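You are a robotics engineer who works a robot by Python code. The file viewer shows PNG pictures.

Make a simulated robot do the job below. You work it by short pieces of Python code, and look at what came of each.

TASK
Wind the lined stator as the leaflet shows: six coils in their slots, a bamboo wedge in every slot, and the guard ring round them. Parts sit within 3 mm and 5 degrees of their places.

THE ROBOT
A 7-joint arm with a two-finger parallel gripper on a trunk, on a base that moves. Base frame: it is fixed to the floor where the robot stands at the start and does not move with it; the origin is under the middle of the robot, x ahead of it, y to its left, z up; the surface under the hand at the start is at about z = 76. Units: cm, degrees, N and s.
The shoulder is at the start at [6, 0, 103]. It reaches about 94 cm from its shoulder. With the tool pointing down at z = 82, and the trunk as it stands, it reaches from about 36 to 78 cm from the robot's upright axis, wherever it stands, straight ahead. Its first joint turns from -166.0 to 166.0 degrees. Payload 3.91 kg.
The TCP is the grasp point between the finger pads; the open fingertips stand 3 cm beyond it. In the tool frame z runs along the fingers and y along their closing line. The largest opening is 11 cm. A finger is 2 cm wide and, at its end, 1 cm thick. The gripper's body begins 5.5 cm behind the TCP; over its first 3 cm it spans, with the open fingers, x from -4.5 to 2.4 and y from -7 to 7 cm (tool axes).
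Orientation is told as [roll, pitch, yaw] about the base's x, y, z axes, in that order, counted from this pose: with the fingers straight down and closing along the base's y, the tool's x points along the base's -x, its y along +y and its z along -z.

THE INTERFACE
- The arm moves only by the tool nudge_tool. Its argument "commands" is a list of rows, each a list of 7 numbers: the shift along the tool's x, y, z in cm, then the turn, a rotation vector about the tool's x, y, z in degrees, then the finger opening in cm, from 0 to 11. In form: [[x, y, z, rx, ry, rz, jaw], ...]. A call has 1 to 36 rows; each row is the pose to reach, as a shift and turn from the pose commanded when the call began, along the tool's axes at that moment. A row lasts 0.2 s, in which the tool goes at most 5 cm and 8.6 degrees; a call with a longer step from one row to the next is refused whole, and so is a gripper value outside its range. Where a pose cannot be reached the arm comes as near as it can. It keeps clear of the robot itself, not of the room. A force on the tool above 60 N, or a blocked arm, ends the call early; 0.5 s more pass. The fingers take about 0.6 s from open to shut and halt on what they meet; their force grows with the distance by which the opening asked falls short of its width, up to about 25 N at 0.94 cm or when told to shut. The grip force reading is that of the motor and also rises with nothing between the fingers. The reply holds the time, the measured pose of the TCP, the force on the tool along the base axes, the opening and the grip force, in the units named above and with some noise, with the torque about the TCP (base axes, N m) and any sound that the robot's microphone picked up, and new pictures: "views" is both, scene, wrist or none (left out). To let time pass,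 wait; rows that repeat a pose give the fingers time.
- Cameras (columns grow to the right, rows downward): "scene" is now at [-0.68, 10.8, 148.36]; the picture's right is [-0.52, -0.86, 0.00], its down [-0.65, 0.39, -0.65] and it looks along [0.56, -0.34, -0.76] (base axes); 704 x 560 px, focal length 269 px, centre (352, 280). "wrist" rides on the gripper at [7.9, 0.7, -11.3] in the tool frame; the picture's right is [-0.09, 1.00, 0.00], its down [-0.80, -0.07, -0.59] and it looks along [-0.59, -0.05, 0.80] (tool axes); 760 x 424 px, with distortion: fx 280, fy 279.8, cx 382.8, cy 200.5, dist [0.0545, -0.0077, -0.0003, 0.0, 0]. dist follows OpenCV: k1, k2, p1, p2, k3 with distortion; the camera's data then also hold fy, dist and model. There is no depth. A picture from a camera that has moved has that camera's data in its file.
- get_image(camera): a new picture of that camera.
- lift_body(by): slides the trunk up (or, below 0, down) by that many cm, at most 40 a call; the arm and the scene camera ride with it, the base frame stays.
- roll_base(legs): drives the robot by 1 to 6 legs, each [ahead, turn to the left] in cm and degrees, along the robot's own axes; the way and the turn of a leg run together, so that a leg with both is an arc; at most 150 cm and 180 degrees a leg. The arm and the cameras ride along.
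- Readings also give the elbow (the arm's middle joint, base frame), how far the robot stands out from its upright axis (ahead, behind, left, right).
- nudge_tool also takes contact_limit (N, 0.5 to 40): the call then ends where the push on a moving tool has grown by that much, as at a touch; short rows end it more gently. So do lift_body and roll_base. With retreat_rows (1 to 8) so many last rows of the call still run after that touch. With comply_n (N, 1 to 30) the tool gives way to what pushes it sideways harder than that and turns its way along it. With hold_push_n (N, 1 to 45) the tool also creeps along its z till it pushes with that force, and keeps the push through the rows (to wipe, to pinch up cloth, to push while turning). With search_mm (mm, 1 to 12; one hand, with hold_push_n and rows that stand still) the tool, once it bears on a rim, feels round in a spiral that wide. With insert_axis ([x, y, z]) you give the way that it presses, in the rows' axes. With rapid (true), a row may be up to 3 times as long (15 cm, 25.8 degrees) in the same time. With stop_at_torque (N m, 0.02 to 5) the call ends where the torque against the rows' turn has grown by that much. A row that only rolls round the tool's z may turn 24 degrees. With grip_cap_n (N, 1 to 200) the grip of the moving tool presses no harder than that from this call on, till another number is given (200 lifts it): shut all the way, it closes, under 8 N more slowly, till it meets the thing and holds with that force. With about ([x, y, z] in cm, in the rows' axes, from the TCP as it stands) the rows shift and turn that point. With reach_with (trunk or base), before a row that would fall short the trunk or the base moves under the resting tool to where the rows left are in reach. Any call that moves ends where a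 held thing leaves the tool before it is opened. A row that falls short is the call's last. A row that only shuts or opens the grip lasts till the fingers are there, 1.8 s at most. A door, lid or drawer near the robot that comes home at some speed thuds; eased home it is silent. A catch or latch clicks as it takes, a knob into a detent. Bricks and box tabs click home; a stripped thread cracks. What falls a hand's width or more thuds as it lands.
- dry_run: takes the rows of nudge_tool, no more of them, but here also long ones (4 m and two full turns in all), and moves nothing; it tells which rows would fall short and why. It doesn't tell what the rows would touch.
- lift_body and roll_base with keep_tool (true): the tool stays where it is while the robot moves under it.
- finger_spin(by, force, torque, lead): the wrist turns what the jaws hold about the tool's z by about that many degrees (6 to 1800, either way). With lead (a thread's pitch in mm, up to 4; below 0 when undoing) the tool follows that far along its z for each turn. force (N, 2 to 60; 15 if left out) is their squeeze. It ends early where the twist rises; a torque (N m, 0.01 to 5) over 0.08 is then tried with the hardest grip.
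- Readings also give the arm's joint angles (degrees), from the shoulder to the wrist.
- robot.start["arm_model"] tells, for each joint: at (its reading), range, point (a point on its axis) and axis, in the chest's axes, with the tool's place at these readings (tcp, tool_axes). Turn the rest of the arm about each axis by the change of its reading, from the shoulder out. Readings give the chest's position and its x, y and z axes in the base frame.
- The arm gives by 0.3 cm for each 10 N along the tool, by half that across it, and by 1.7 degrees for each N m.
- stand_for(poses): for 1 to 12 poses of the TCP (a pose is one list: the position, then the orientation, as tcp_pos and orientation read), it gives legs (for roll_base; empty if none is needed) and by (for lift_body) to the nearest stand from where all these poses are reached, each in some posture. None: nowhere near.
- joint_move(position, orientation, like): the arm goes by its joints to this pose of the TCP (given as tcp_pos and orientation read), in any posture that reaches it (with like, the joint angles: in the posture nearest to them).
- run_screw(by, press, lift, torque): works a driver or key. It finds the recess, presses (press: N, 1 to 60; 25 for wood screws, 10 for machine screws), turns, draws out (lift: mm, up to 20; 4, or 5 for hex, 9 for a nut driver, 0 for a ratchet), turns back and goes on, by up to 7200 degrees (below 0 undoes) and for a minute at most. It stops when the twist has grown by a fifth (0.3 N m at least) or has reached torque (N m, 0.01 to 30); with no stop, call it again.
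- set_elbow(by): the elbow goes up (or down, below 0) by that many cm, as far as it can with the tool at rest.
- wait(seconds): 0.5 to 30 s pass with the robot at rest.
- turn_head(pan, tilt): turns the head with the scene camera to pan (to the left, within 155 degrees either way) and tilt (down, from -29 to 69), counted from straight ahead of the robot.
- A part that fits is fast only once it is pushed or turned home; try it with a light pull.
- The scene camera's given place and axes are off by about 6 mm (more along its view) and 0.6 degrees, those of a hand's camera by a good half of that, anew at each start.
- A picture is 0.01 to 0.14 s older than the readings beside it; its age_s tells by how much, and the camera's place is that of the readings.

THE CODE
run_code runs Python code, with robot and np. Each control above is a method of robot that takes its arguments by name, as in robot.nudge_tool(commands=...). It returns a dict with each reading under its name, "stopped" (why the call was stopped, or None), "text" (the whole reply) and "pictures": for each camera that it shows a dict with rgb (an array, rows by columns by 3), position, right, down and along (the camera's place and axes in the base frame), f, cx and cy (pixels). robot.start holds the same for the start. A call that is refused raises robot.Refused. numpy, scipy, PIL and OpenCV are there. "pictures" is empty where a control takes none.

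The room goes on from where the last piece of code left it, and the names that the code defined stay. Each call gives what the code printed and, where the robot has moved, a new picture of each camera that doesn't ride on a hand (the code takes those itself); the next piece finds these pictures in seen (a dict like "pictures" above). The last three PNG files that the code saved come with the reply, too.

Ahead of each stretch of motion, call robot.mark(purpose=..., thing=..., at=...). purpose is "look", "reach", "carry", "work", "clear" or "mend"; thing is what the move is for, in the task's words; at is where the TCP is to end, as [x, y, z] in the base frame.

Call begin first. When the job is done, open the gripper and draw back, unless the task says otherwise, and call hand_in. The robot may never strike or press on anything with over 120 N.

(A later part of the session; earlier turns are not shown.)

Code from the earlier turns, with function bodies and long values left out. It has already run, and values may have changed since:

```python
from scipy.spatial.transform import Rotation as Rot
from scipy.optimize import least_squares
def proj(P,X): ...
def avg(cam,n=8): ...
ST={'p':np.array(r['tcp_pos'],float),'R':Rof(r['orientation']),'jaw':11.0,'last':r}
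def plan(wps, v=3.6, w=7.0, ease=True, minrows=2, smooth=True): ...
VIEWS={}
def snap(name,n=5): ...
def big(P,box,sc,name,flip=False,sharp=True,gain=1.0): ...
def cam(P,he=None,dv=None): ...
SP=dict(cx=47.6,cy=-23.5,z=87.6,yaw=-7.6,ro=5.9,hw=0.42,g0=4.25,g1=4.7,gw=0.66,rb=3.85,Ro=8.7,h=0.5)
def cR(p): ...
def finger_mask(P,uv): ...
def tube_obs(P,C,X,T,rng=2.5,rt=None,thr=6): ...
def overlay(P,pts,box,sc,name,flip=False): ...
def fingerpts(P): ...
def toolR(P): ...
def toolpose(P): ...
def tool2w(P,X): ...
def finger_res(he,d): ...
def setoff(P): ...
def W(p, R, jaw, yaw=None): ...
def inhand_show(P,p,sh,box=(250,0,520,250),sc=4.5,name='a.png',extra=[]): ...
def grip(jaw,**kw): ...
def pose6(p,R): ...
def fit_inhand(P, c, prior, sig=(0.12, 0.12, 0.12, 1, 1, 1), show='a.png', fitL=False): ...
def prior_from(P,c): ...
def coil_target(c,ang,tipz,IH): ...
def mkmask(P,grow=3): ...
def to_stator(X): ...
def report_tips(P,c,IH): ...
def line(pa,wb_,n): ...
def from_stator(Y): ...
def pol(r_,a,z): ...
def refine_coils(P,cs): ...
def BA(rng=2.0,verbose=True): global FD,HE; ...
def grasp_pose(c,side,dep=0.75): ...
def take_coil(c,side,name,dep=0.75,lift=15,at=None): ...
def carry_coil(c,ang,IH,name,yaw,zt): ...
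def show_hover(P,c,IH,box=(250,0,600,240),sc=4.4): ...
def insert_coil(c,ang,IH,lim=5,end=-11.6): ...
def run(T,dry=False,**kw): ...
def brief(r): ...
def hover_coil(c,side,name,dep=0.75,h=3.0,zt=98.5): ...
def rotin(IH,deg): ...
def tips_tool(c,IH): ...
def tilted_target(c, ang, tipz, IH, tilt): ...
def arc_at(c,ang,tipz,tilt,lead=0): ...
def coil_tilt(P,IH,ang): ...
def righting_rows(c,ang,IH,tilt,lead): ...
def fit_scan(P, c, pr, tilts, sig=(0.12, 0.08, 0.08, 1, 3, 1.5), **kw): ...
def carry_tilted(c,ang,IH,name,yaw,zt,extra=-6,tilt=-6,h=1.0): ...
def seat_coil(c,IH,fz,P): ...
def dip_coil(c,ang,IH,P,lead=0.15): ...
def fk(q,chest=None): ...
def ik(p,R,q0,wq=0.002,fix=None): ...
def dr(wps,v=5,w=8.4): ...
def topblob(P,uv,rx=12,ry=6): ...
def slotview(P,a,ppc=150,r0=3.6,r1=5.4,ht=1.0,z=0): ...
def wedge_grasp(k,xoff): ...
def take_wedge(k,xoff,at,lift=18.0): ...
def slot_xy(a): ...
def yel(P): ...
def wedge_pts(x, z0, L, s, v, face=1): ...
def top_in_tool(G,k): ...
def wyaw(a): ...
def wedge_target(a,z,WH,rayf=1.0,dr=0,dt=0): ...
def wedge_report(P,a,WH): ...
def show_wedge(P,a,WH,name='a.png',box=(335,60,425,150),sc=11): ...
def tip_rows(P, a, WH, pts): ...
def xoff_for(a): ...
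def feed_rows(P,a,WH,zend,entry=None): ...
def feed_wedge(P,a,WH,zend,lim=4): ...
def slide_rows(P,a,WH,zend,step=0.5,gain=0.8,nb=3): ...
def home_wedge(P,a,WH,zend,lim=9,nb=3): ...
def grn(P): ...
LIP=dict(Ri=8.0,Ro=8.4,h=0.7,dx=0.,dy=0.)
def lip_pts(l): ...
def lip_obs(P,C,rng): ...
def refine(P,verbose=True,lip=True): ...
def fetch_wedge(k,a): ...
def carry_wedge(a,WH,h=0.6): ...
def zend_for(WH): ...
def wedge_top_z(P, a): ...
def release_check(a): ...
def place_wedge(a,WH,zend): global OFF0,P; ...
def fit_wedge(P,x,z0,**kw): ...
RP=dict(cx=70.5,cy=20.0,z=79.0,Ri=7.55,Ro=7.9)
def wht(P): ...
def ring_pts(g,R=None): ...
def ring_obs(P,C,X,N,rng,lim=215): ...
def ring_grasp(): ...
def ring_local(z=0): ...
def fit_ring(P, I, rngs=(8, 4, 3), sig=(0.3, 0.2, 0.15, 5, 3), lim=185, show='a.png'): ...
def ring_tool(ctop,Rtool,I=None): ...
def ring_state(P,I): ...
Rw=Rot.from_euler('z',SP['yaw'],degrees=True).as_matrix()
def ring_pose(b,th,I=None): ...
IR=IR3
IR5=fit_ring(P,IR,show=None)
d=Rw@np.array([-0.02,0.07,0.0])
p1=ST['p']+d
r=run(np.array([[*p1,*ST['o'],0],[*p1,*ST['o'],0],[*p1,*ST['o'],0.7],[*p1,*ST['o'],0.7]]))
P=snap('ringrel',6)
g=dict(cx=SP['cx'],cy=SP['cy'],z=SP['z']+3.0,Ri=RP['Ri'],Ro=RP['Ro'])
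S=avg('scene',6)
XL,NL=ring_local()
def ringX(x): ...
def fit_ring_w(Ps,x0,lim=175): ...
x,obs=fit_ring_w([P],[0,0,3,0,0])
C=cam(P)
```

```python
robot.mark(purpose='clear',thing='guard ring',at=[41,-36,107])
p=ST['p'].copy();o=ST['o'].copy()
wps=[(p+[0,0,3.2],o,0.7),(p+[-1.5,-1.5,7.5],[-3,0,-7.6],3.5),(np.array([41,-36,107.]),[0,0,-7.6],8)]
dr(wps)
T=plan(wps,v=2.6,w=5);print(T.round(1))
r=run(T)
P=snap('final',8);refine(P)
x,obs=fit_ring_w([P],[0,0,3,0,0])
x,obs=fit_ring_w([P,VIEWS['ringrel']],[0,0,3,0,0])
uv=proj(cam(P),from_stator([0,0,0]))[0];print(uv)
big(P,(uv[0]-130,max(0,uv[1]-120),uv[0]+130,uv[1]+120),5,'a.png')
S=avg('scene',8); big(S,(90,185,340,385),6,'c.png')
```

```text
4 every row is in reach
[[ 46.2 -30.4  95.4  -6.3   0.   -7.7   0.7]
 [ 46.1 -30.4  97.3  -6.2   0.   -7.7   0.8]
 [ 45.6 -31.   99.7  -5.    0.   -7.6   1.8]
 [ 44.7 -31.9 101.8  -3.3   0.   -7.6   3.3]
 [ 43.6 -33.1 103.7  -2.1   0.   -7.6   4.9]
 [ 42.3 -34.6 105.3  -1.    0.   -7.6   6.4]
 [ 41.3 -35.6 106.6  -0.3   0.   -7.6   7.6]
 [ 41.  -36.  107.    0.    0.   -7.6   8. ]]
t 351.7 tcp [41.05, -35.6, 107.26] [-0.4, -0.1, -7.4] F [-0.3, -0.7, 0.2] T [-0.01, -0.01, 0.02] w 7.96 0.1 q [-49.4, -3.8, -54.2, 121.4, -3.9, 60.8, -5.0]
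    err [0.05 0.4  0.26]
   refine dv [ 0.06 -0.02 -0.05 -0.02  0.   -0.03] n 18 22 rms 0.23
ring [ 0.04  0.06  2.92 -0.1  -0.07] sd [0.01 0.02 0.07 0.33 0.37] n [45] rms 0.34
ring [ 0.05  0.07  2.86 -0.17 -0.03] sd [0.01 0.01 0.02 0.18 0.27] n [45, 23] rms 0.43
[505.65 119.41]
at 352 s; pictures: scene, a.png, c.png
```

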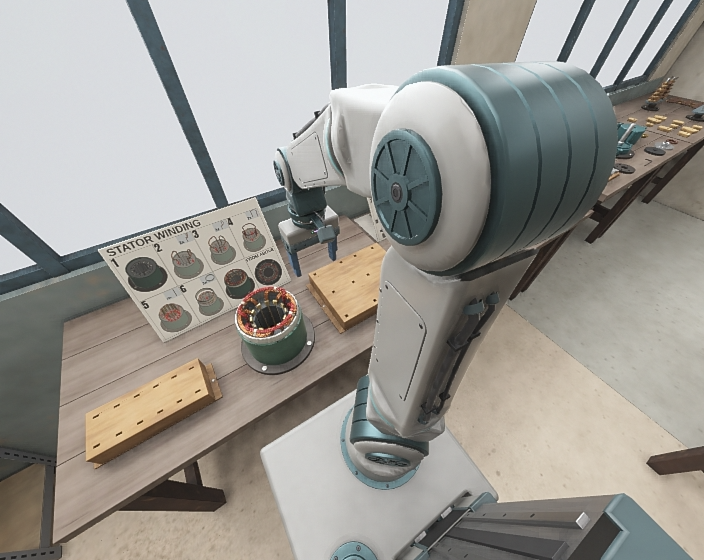

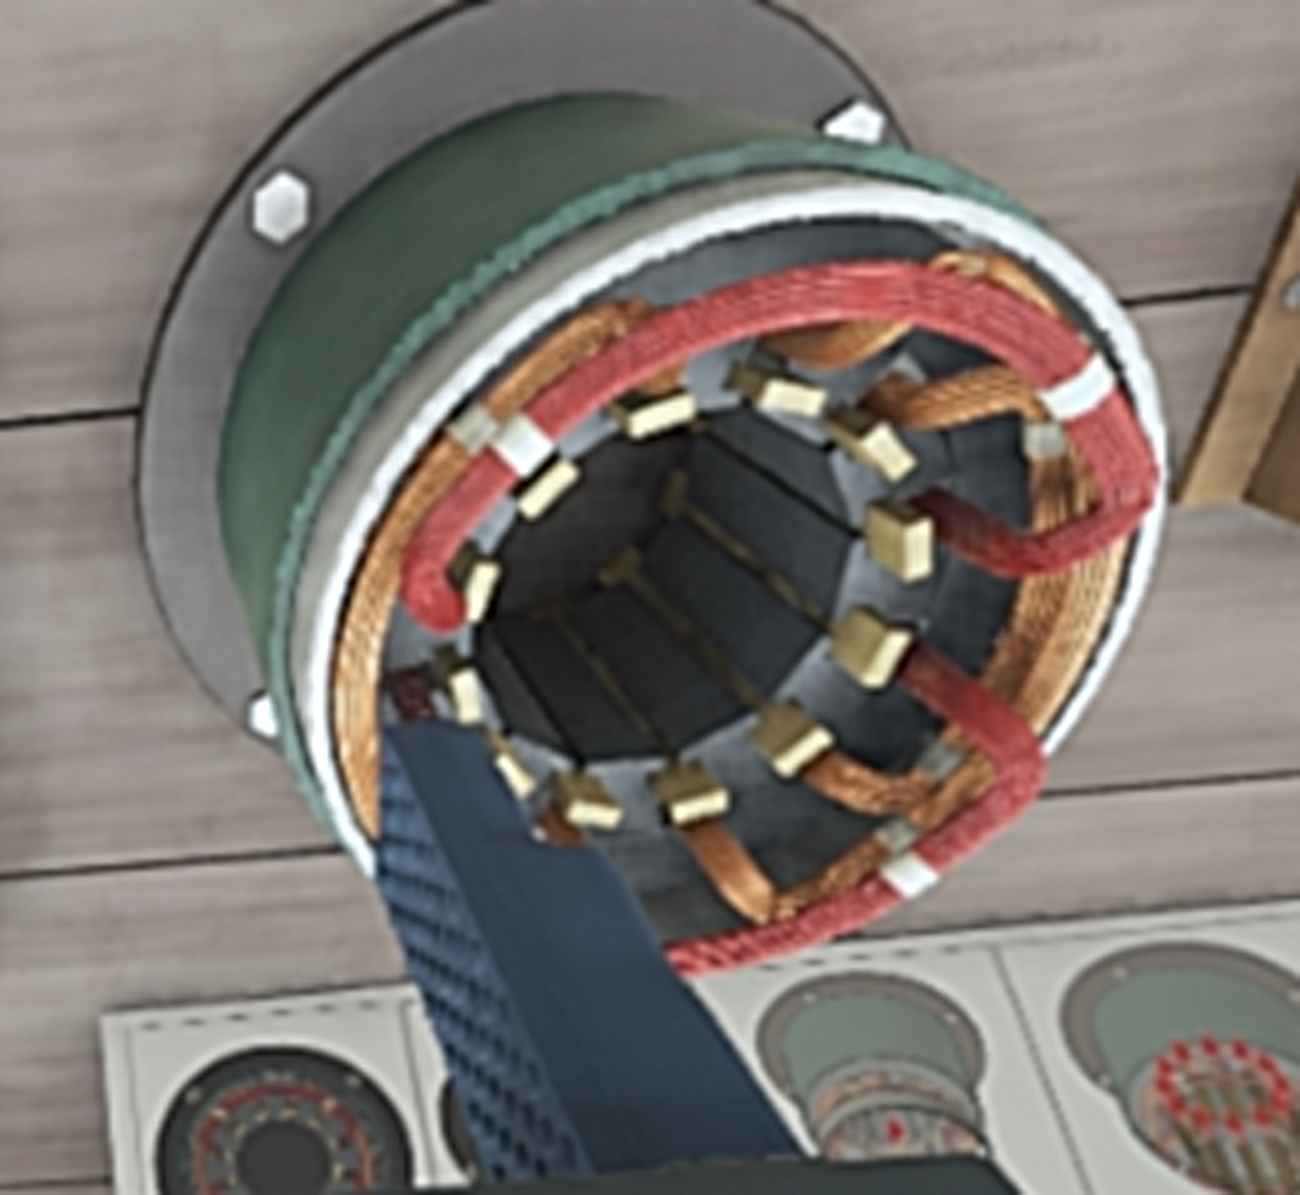

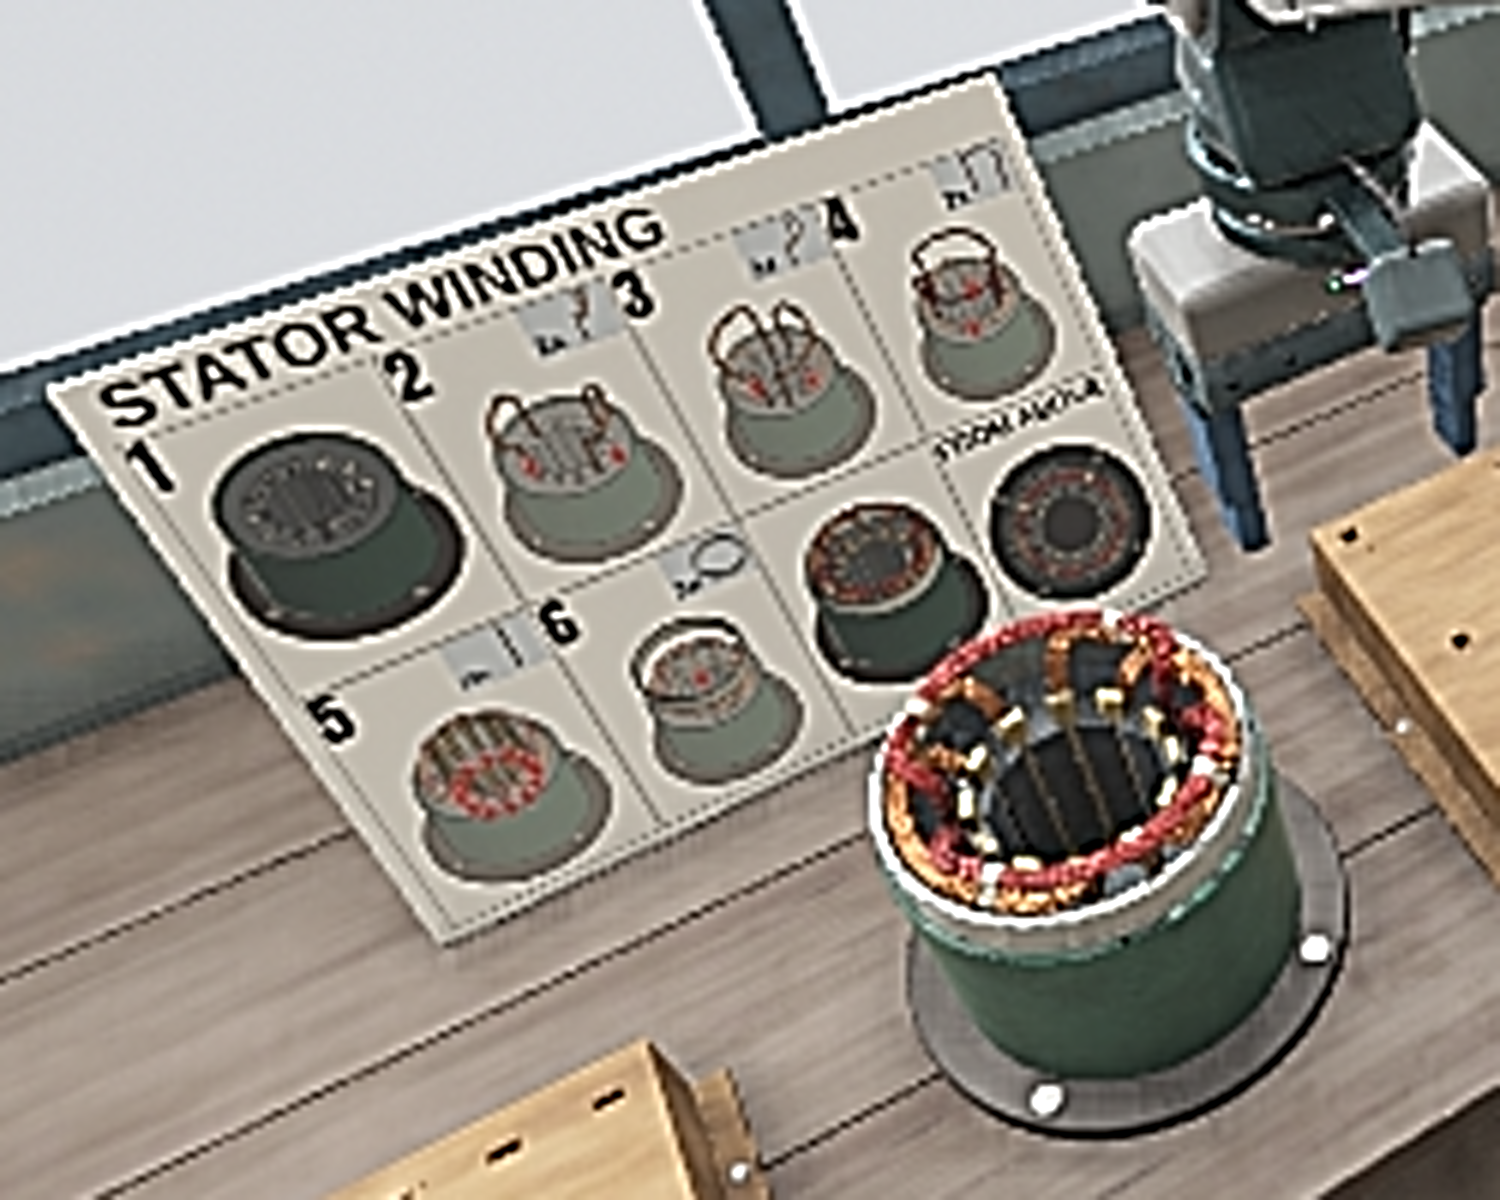

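```python
for nm in ('ringrel','final'):
    out=[]
    for k in range(12):
        try: out.append(wedge_top_z(VIEWS[nm],15+30*k))
        except Exception as e: out.append(None)
    print(nm,out)
P=VIEWS['ringrel'];C=cam(P)
pts=from_stator(pol(4.48,15+30*np.arange(12.),1.5))
overlay(P,[(proj(C,pts),(255,0,0))],(380,0,700,250),4.5,'a.png')
P=VIEWS['final'];big(P,(380,185,640,245),6,'b.png',flip=True,gain=1.1)
```

```text
ringrel [(np.float32(116.298454), np.float64(1.6200000000000006)), (np.float32(122.83888), np.float64(1.5600000000000005)), (np.float32(115.12925), np.float64(1.5600000000000005)), (np.float32(117.81104), np.float64(1.5400000000000005)), (np.float32(126.38685), np.float64(1.6000000000000005)), (np.float32(130.59192), np.float64(1.6000000000000005)), (np.float32(155.52747), np.float64(1.7200000000000006)), (np.float32(150.93912), np.float64(1.7200000000000006)), (np.float32(116.64885), np.float64(1.7200000000000006)), (np.float32(93.79188), np.float64(1.4600000000000004)), (np.float32(107.14966), np.float64(1.5200000000000005)), (np.float32(107.642815), np.float64(1.5800000000000005))]
final [(np.float32(84.77581), np.float64(1.6600000000000006)), (np.float32(85.32164), np.float64(1.6000000000000005)), (np.float32(88.198586), np.float64(1.6400000000000006)), (np.float32(99.78309), np.float64(1.6600000000000006)), (np.float32(107.90639), np.float64(1.7200000000000006)), (np.float32(109.40761), np.float64(1.5400000000000005)), (np.float32(130.91461), np.float64(1.6800000000000006)), (np.float32(122.594154), np.float64(1.6800000000000006)), (np.float32(122.18776), np.float64(1.7400000000000007)), (np.float32(95.23278), np.float64(1.7000000000000006)), (np.float32(67.367966), np.float64(1.4800000000000004)), (np.float32(85.55109), np.float64(1.6200000000000006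))]
at 352 s; pictures: a.png, b.png
```

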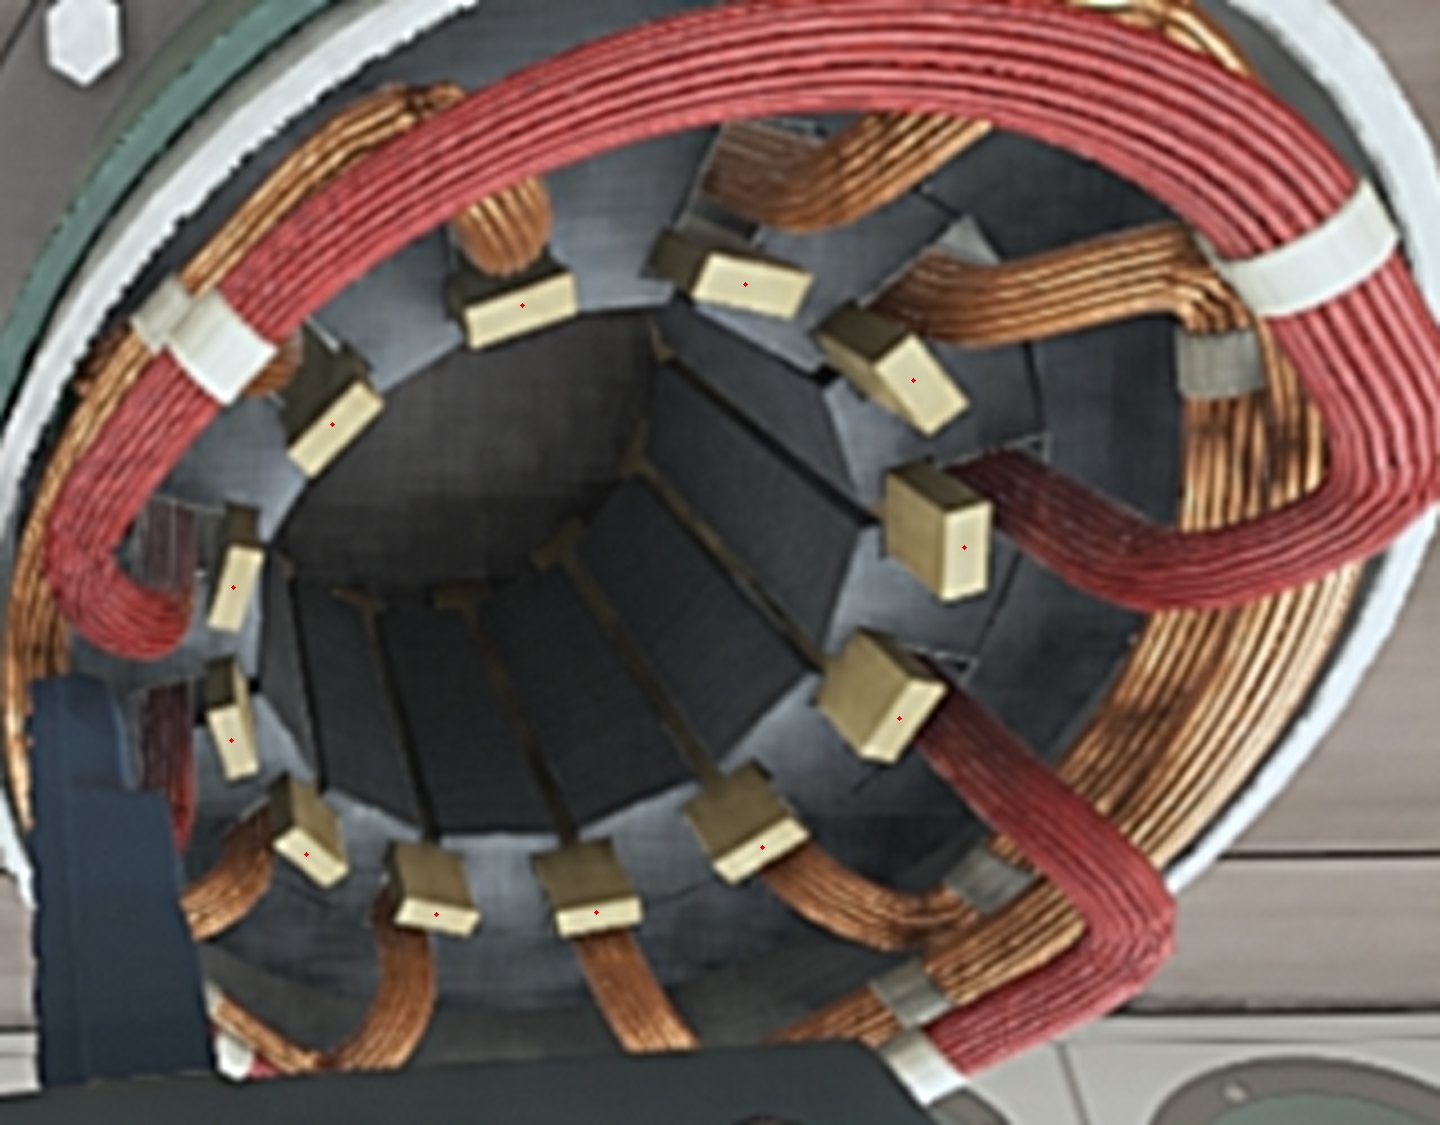

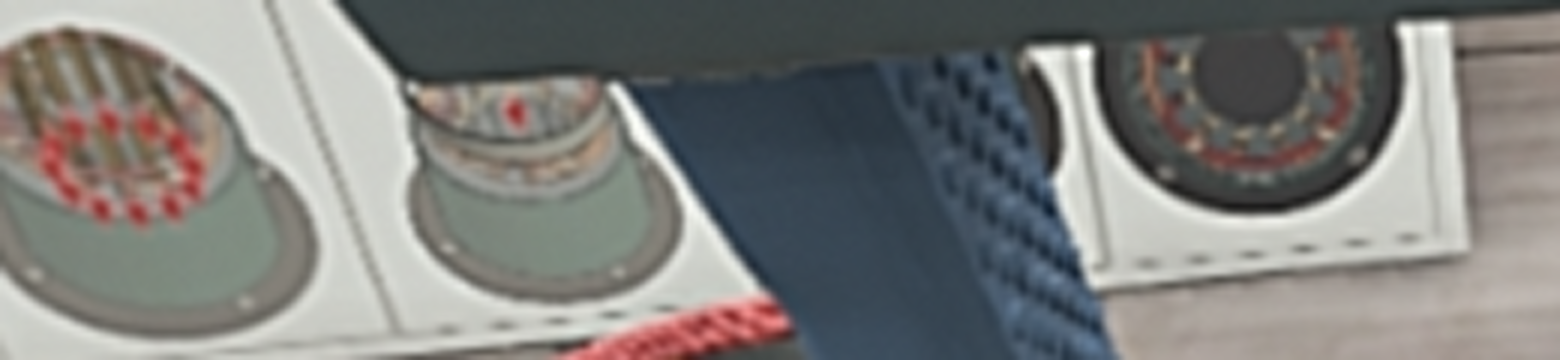

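Request:
hand_in()

```text
Handed in.
```

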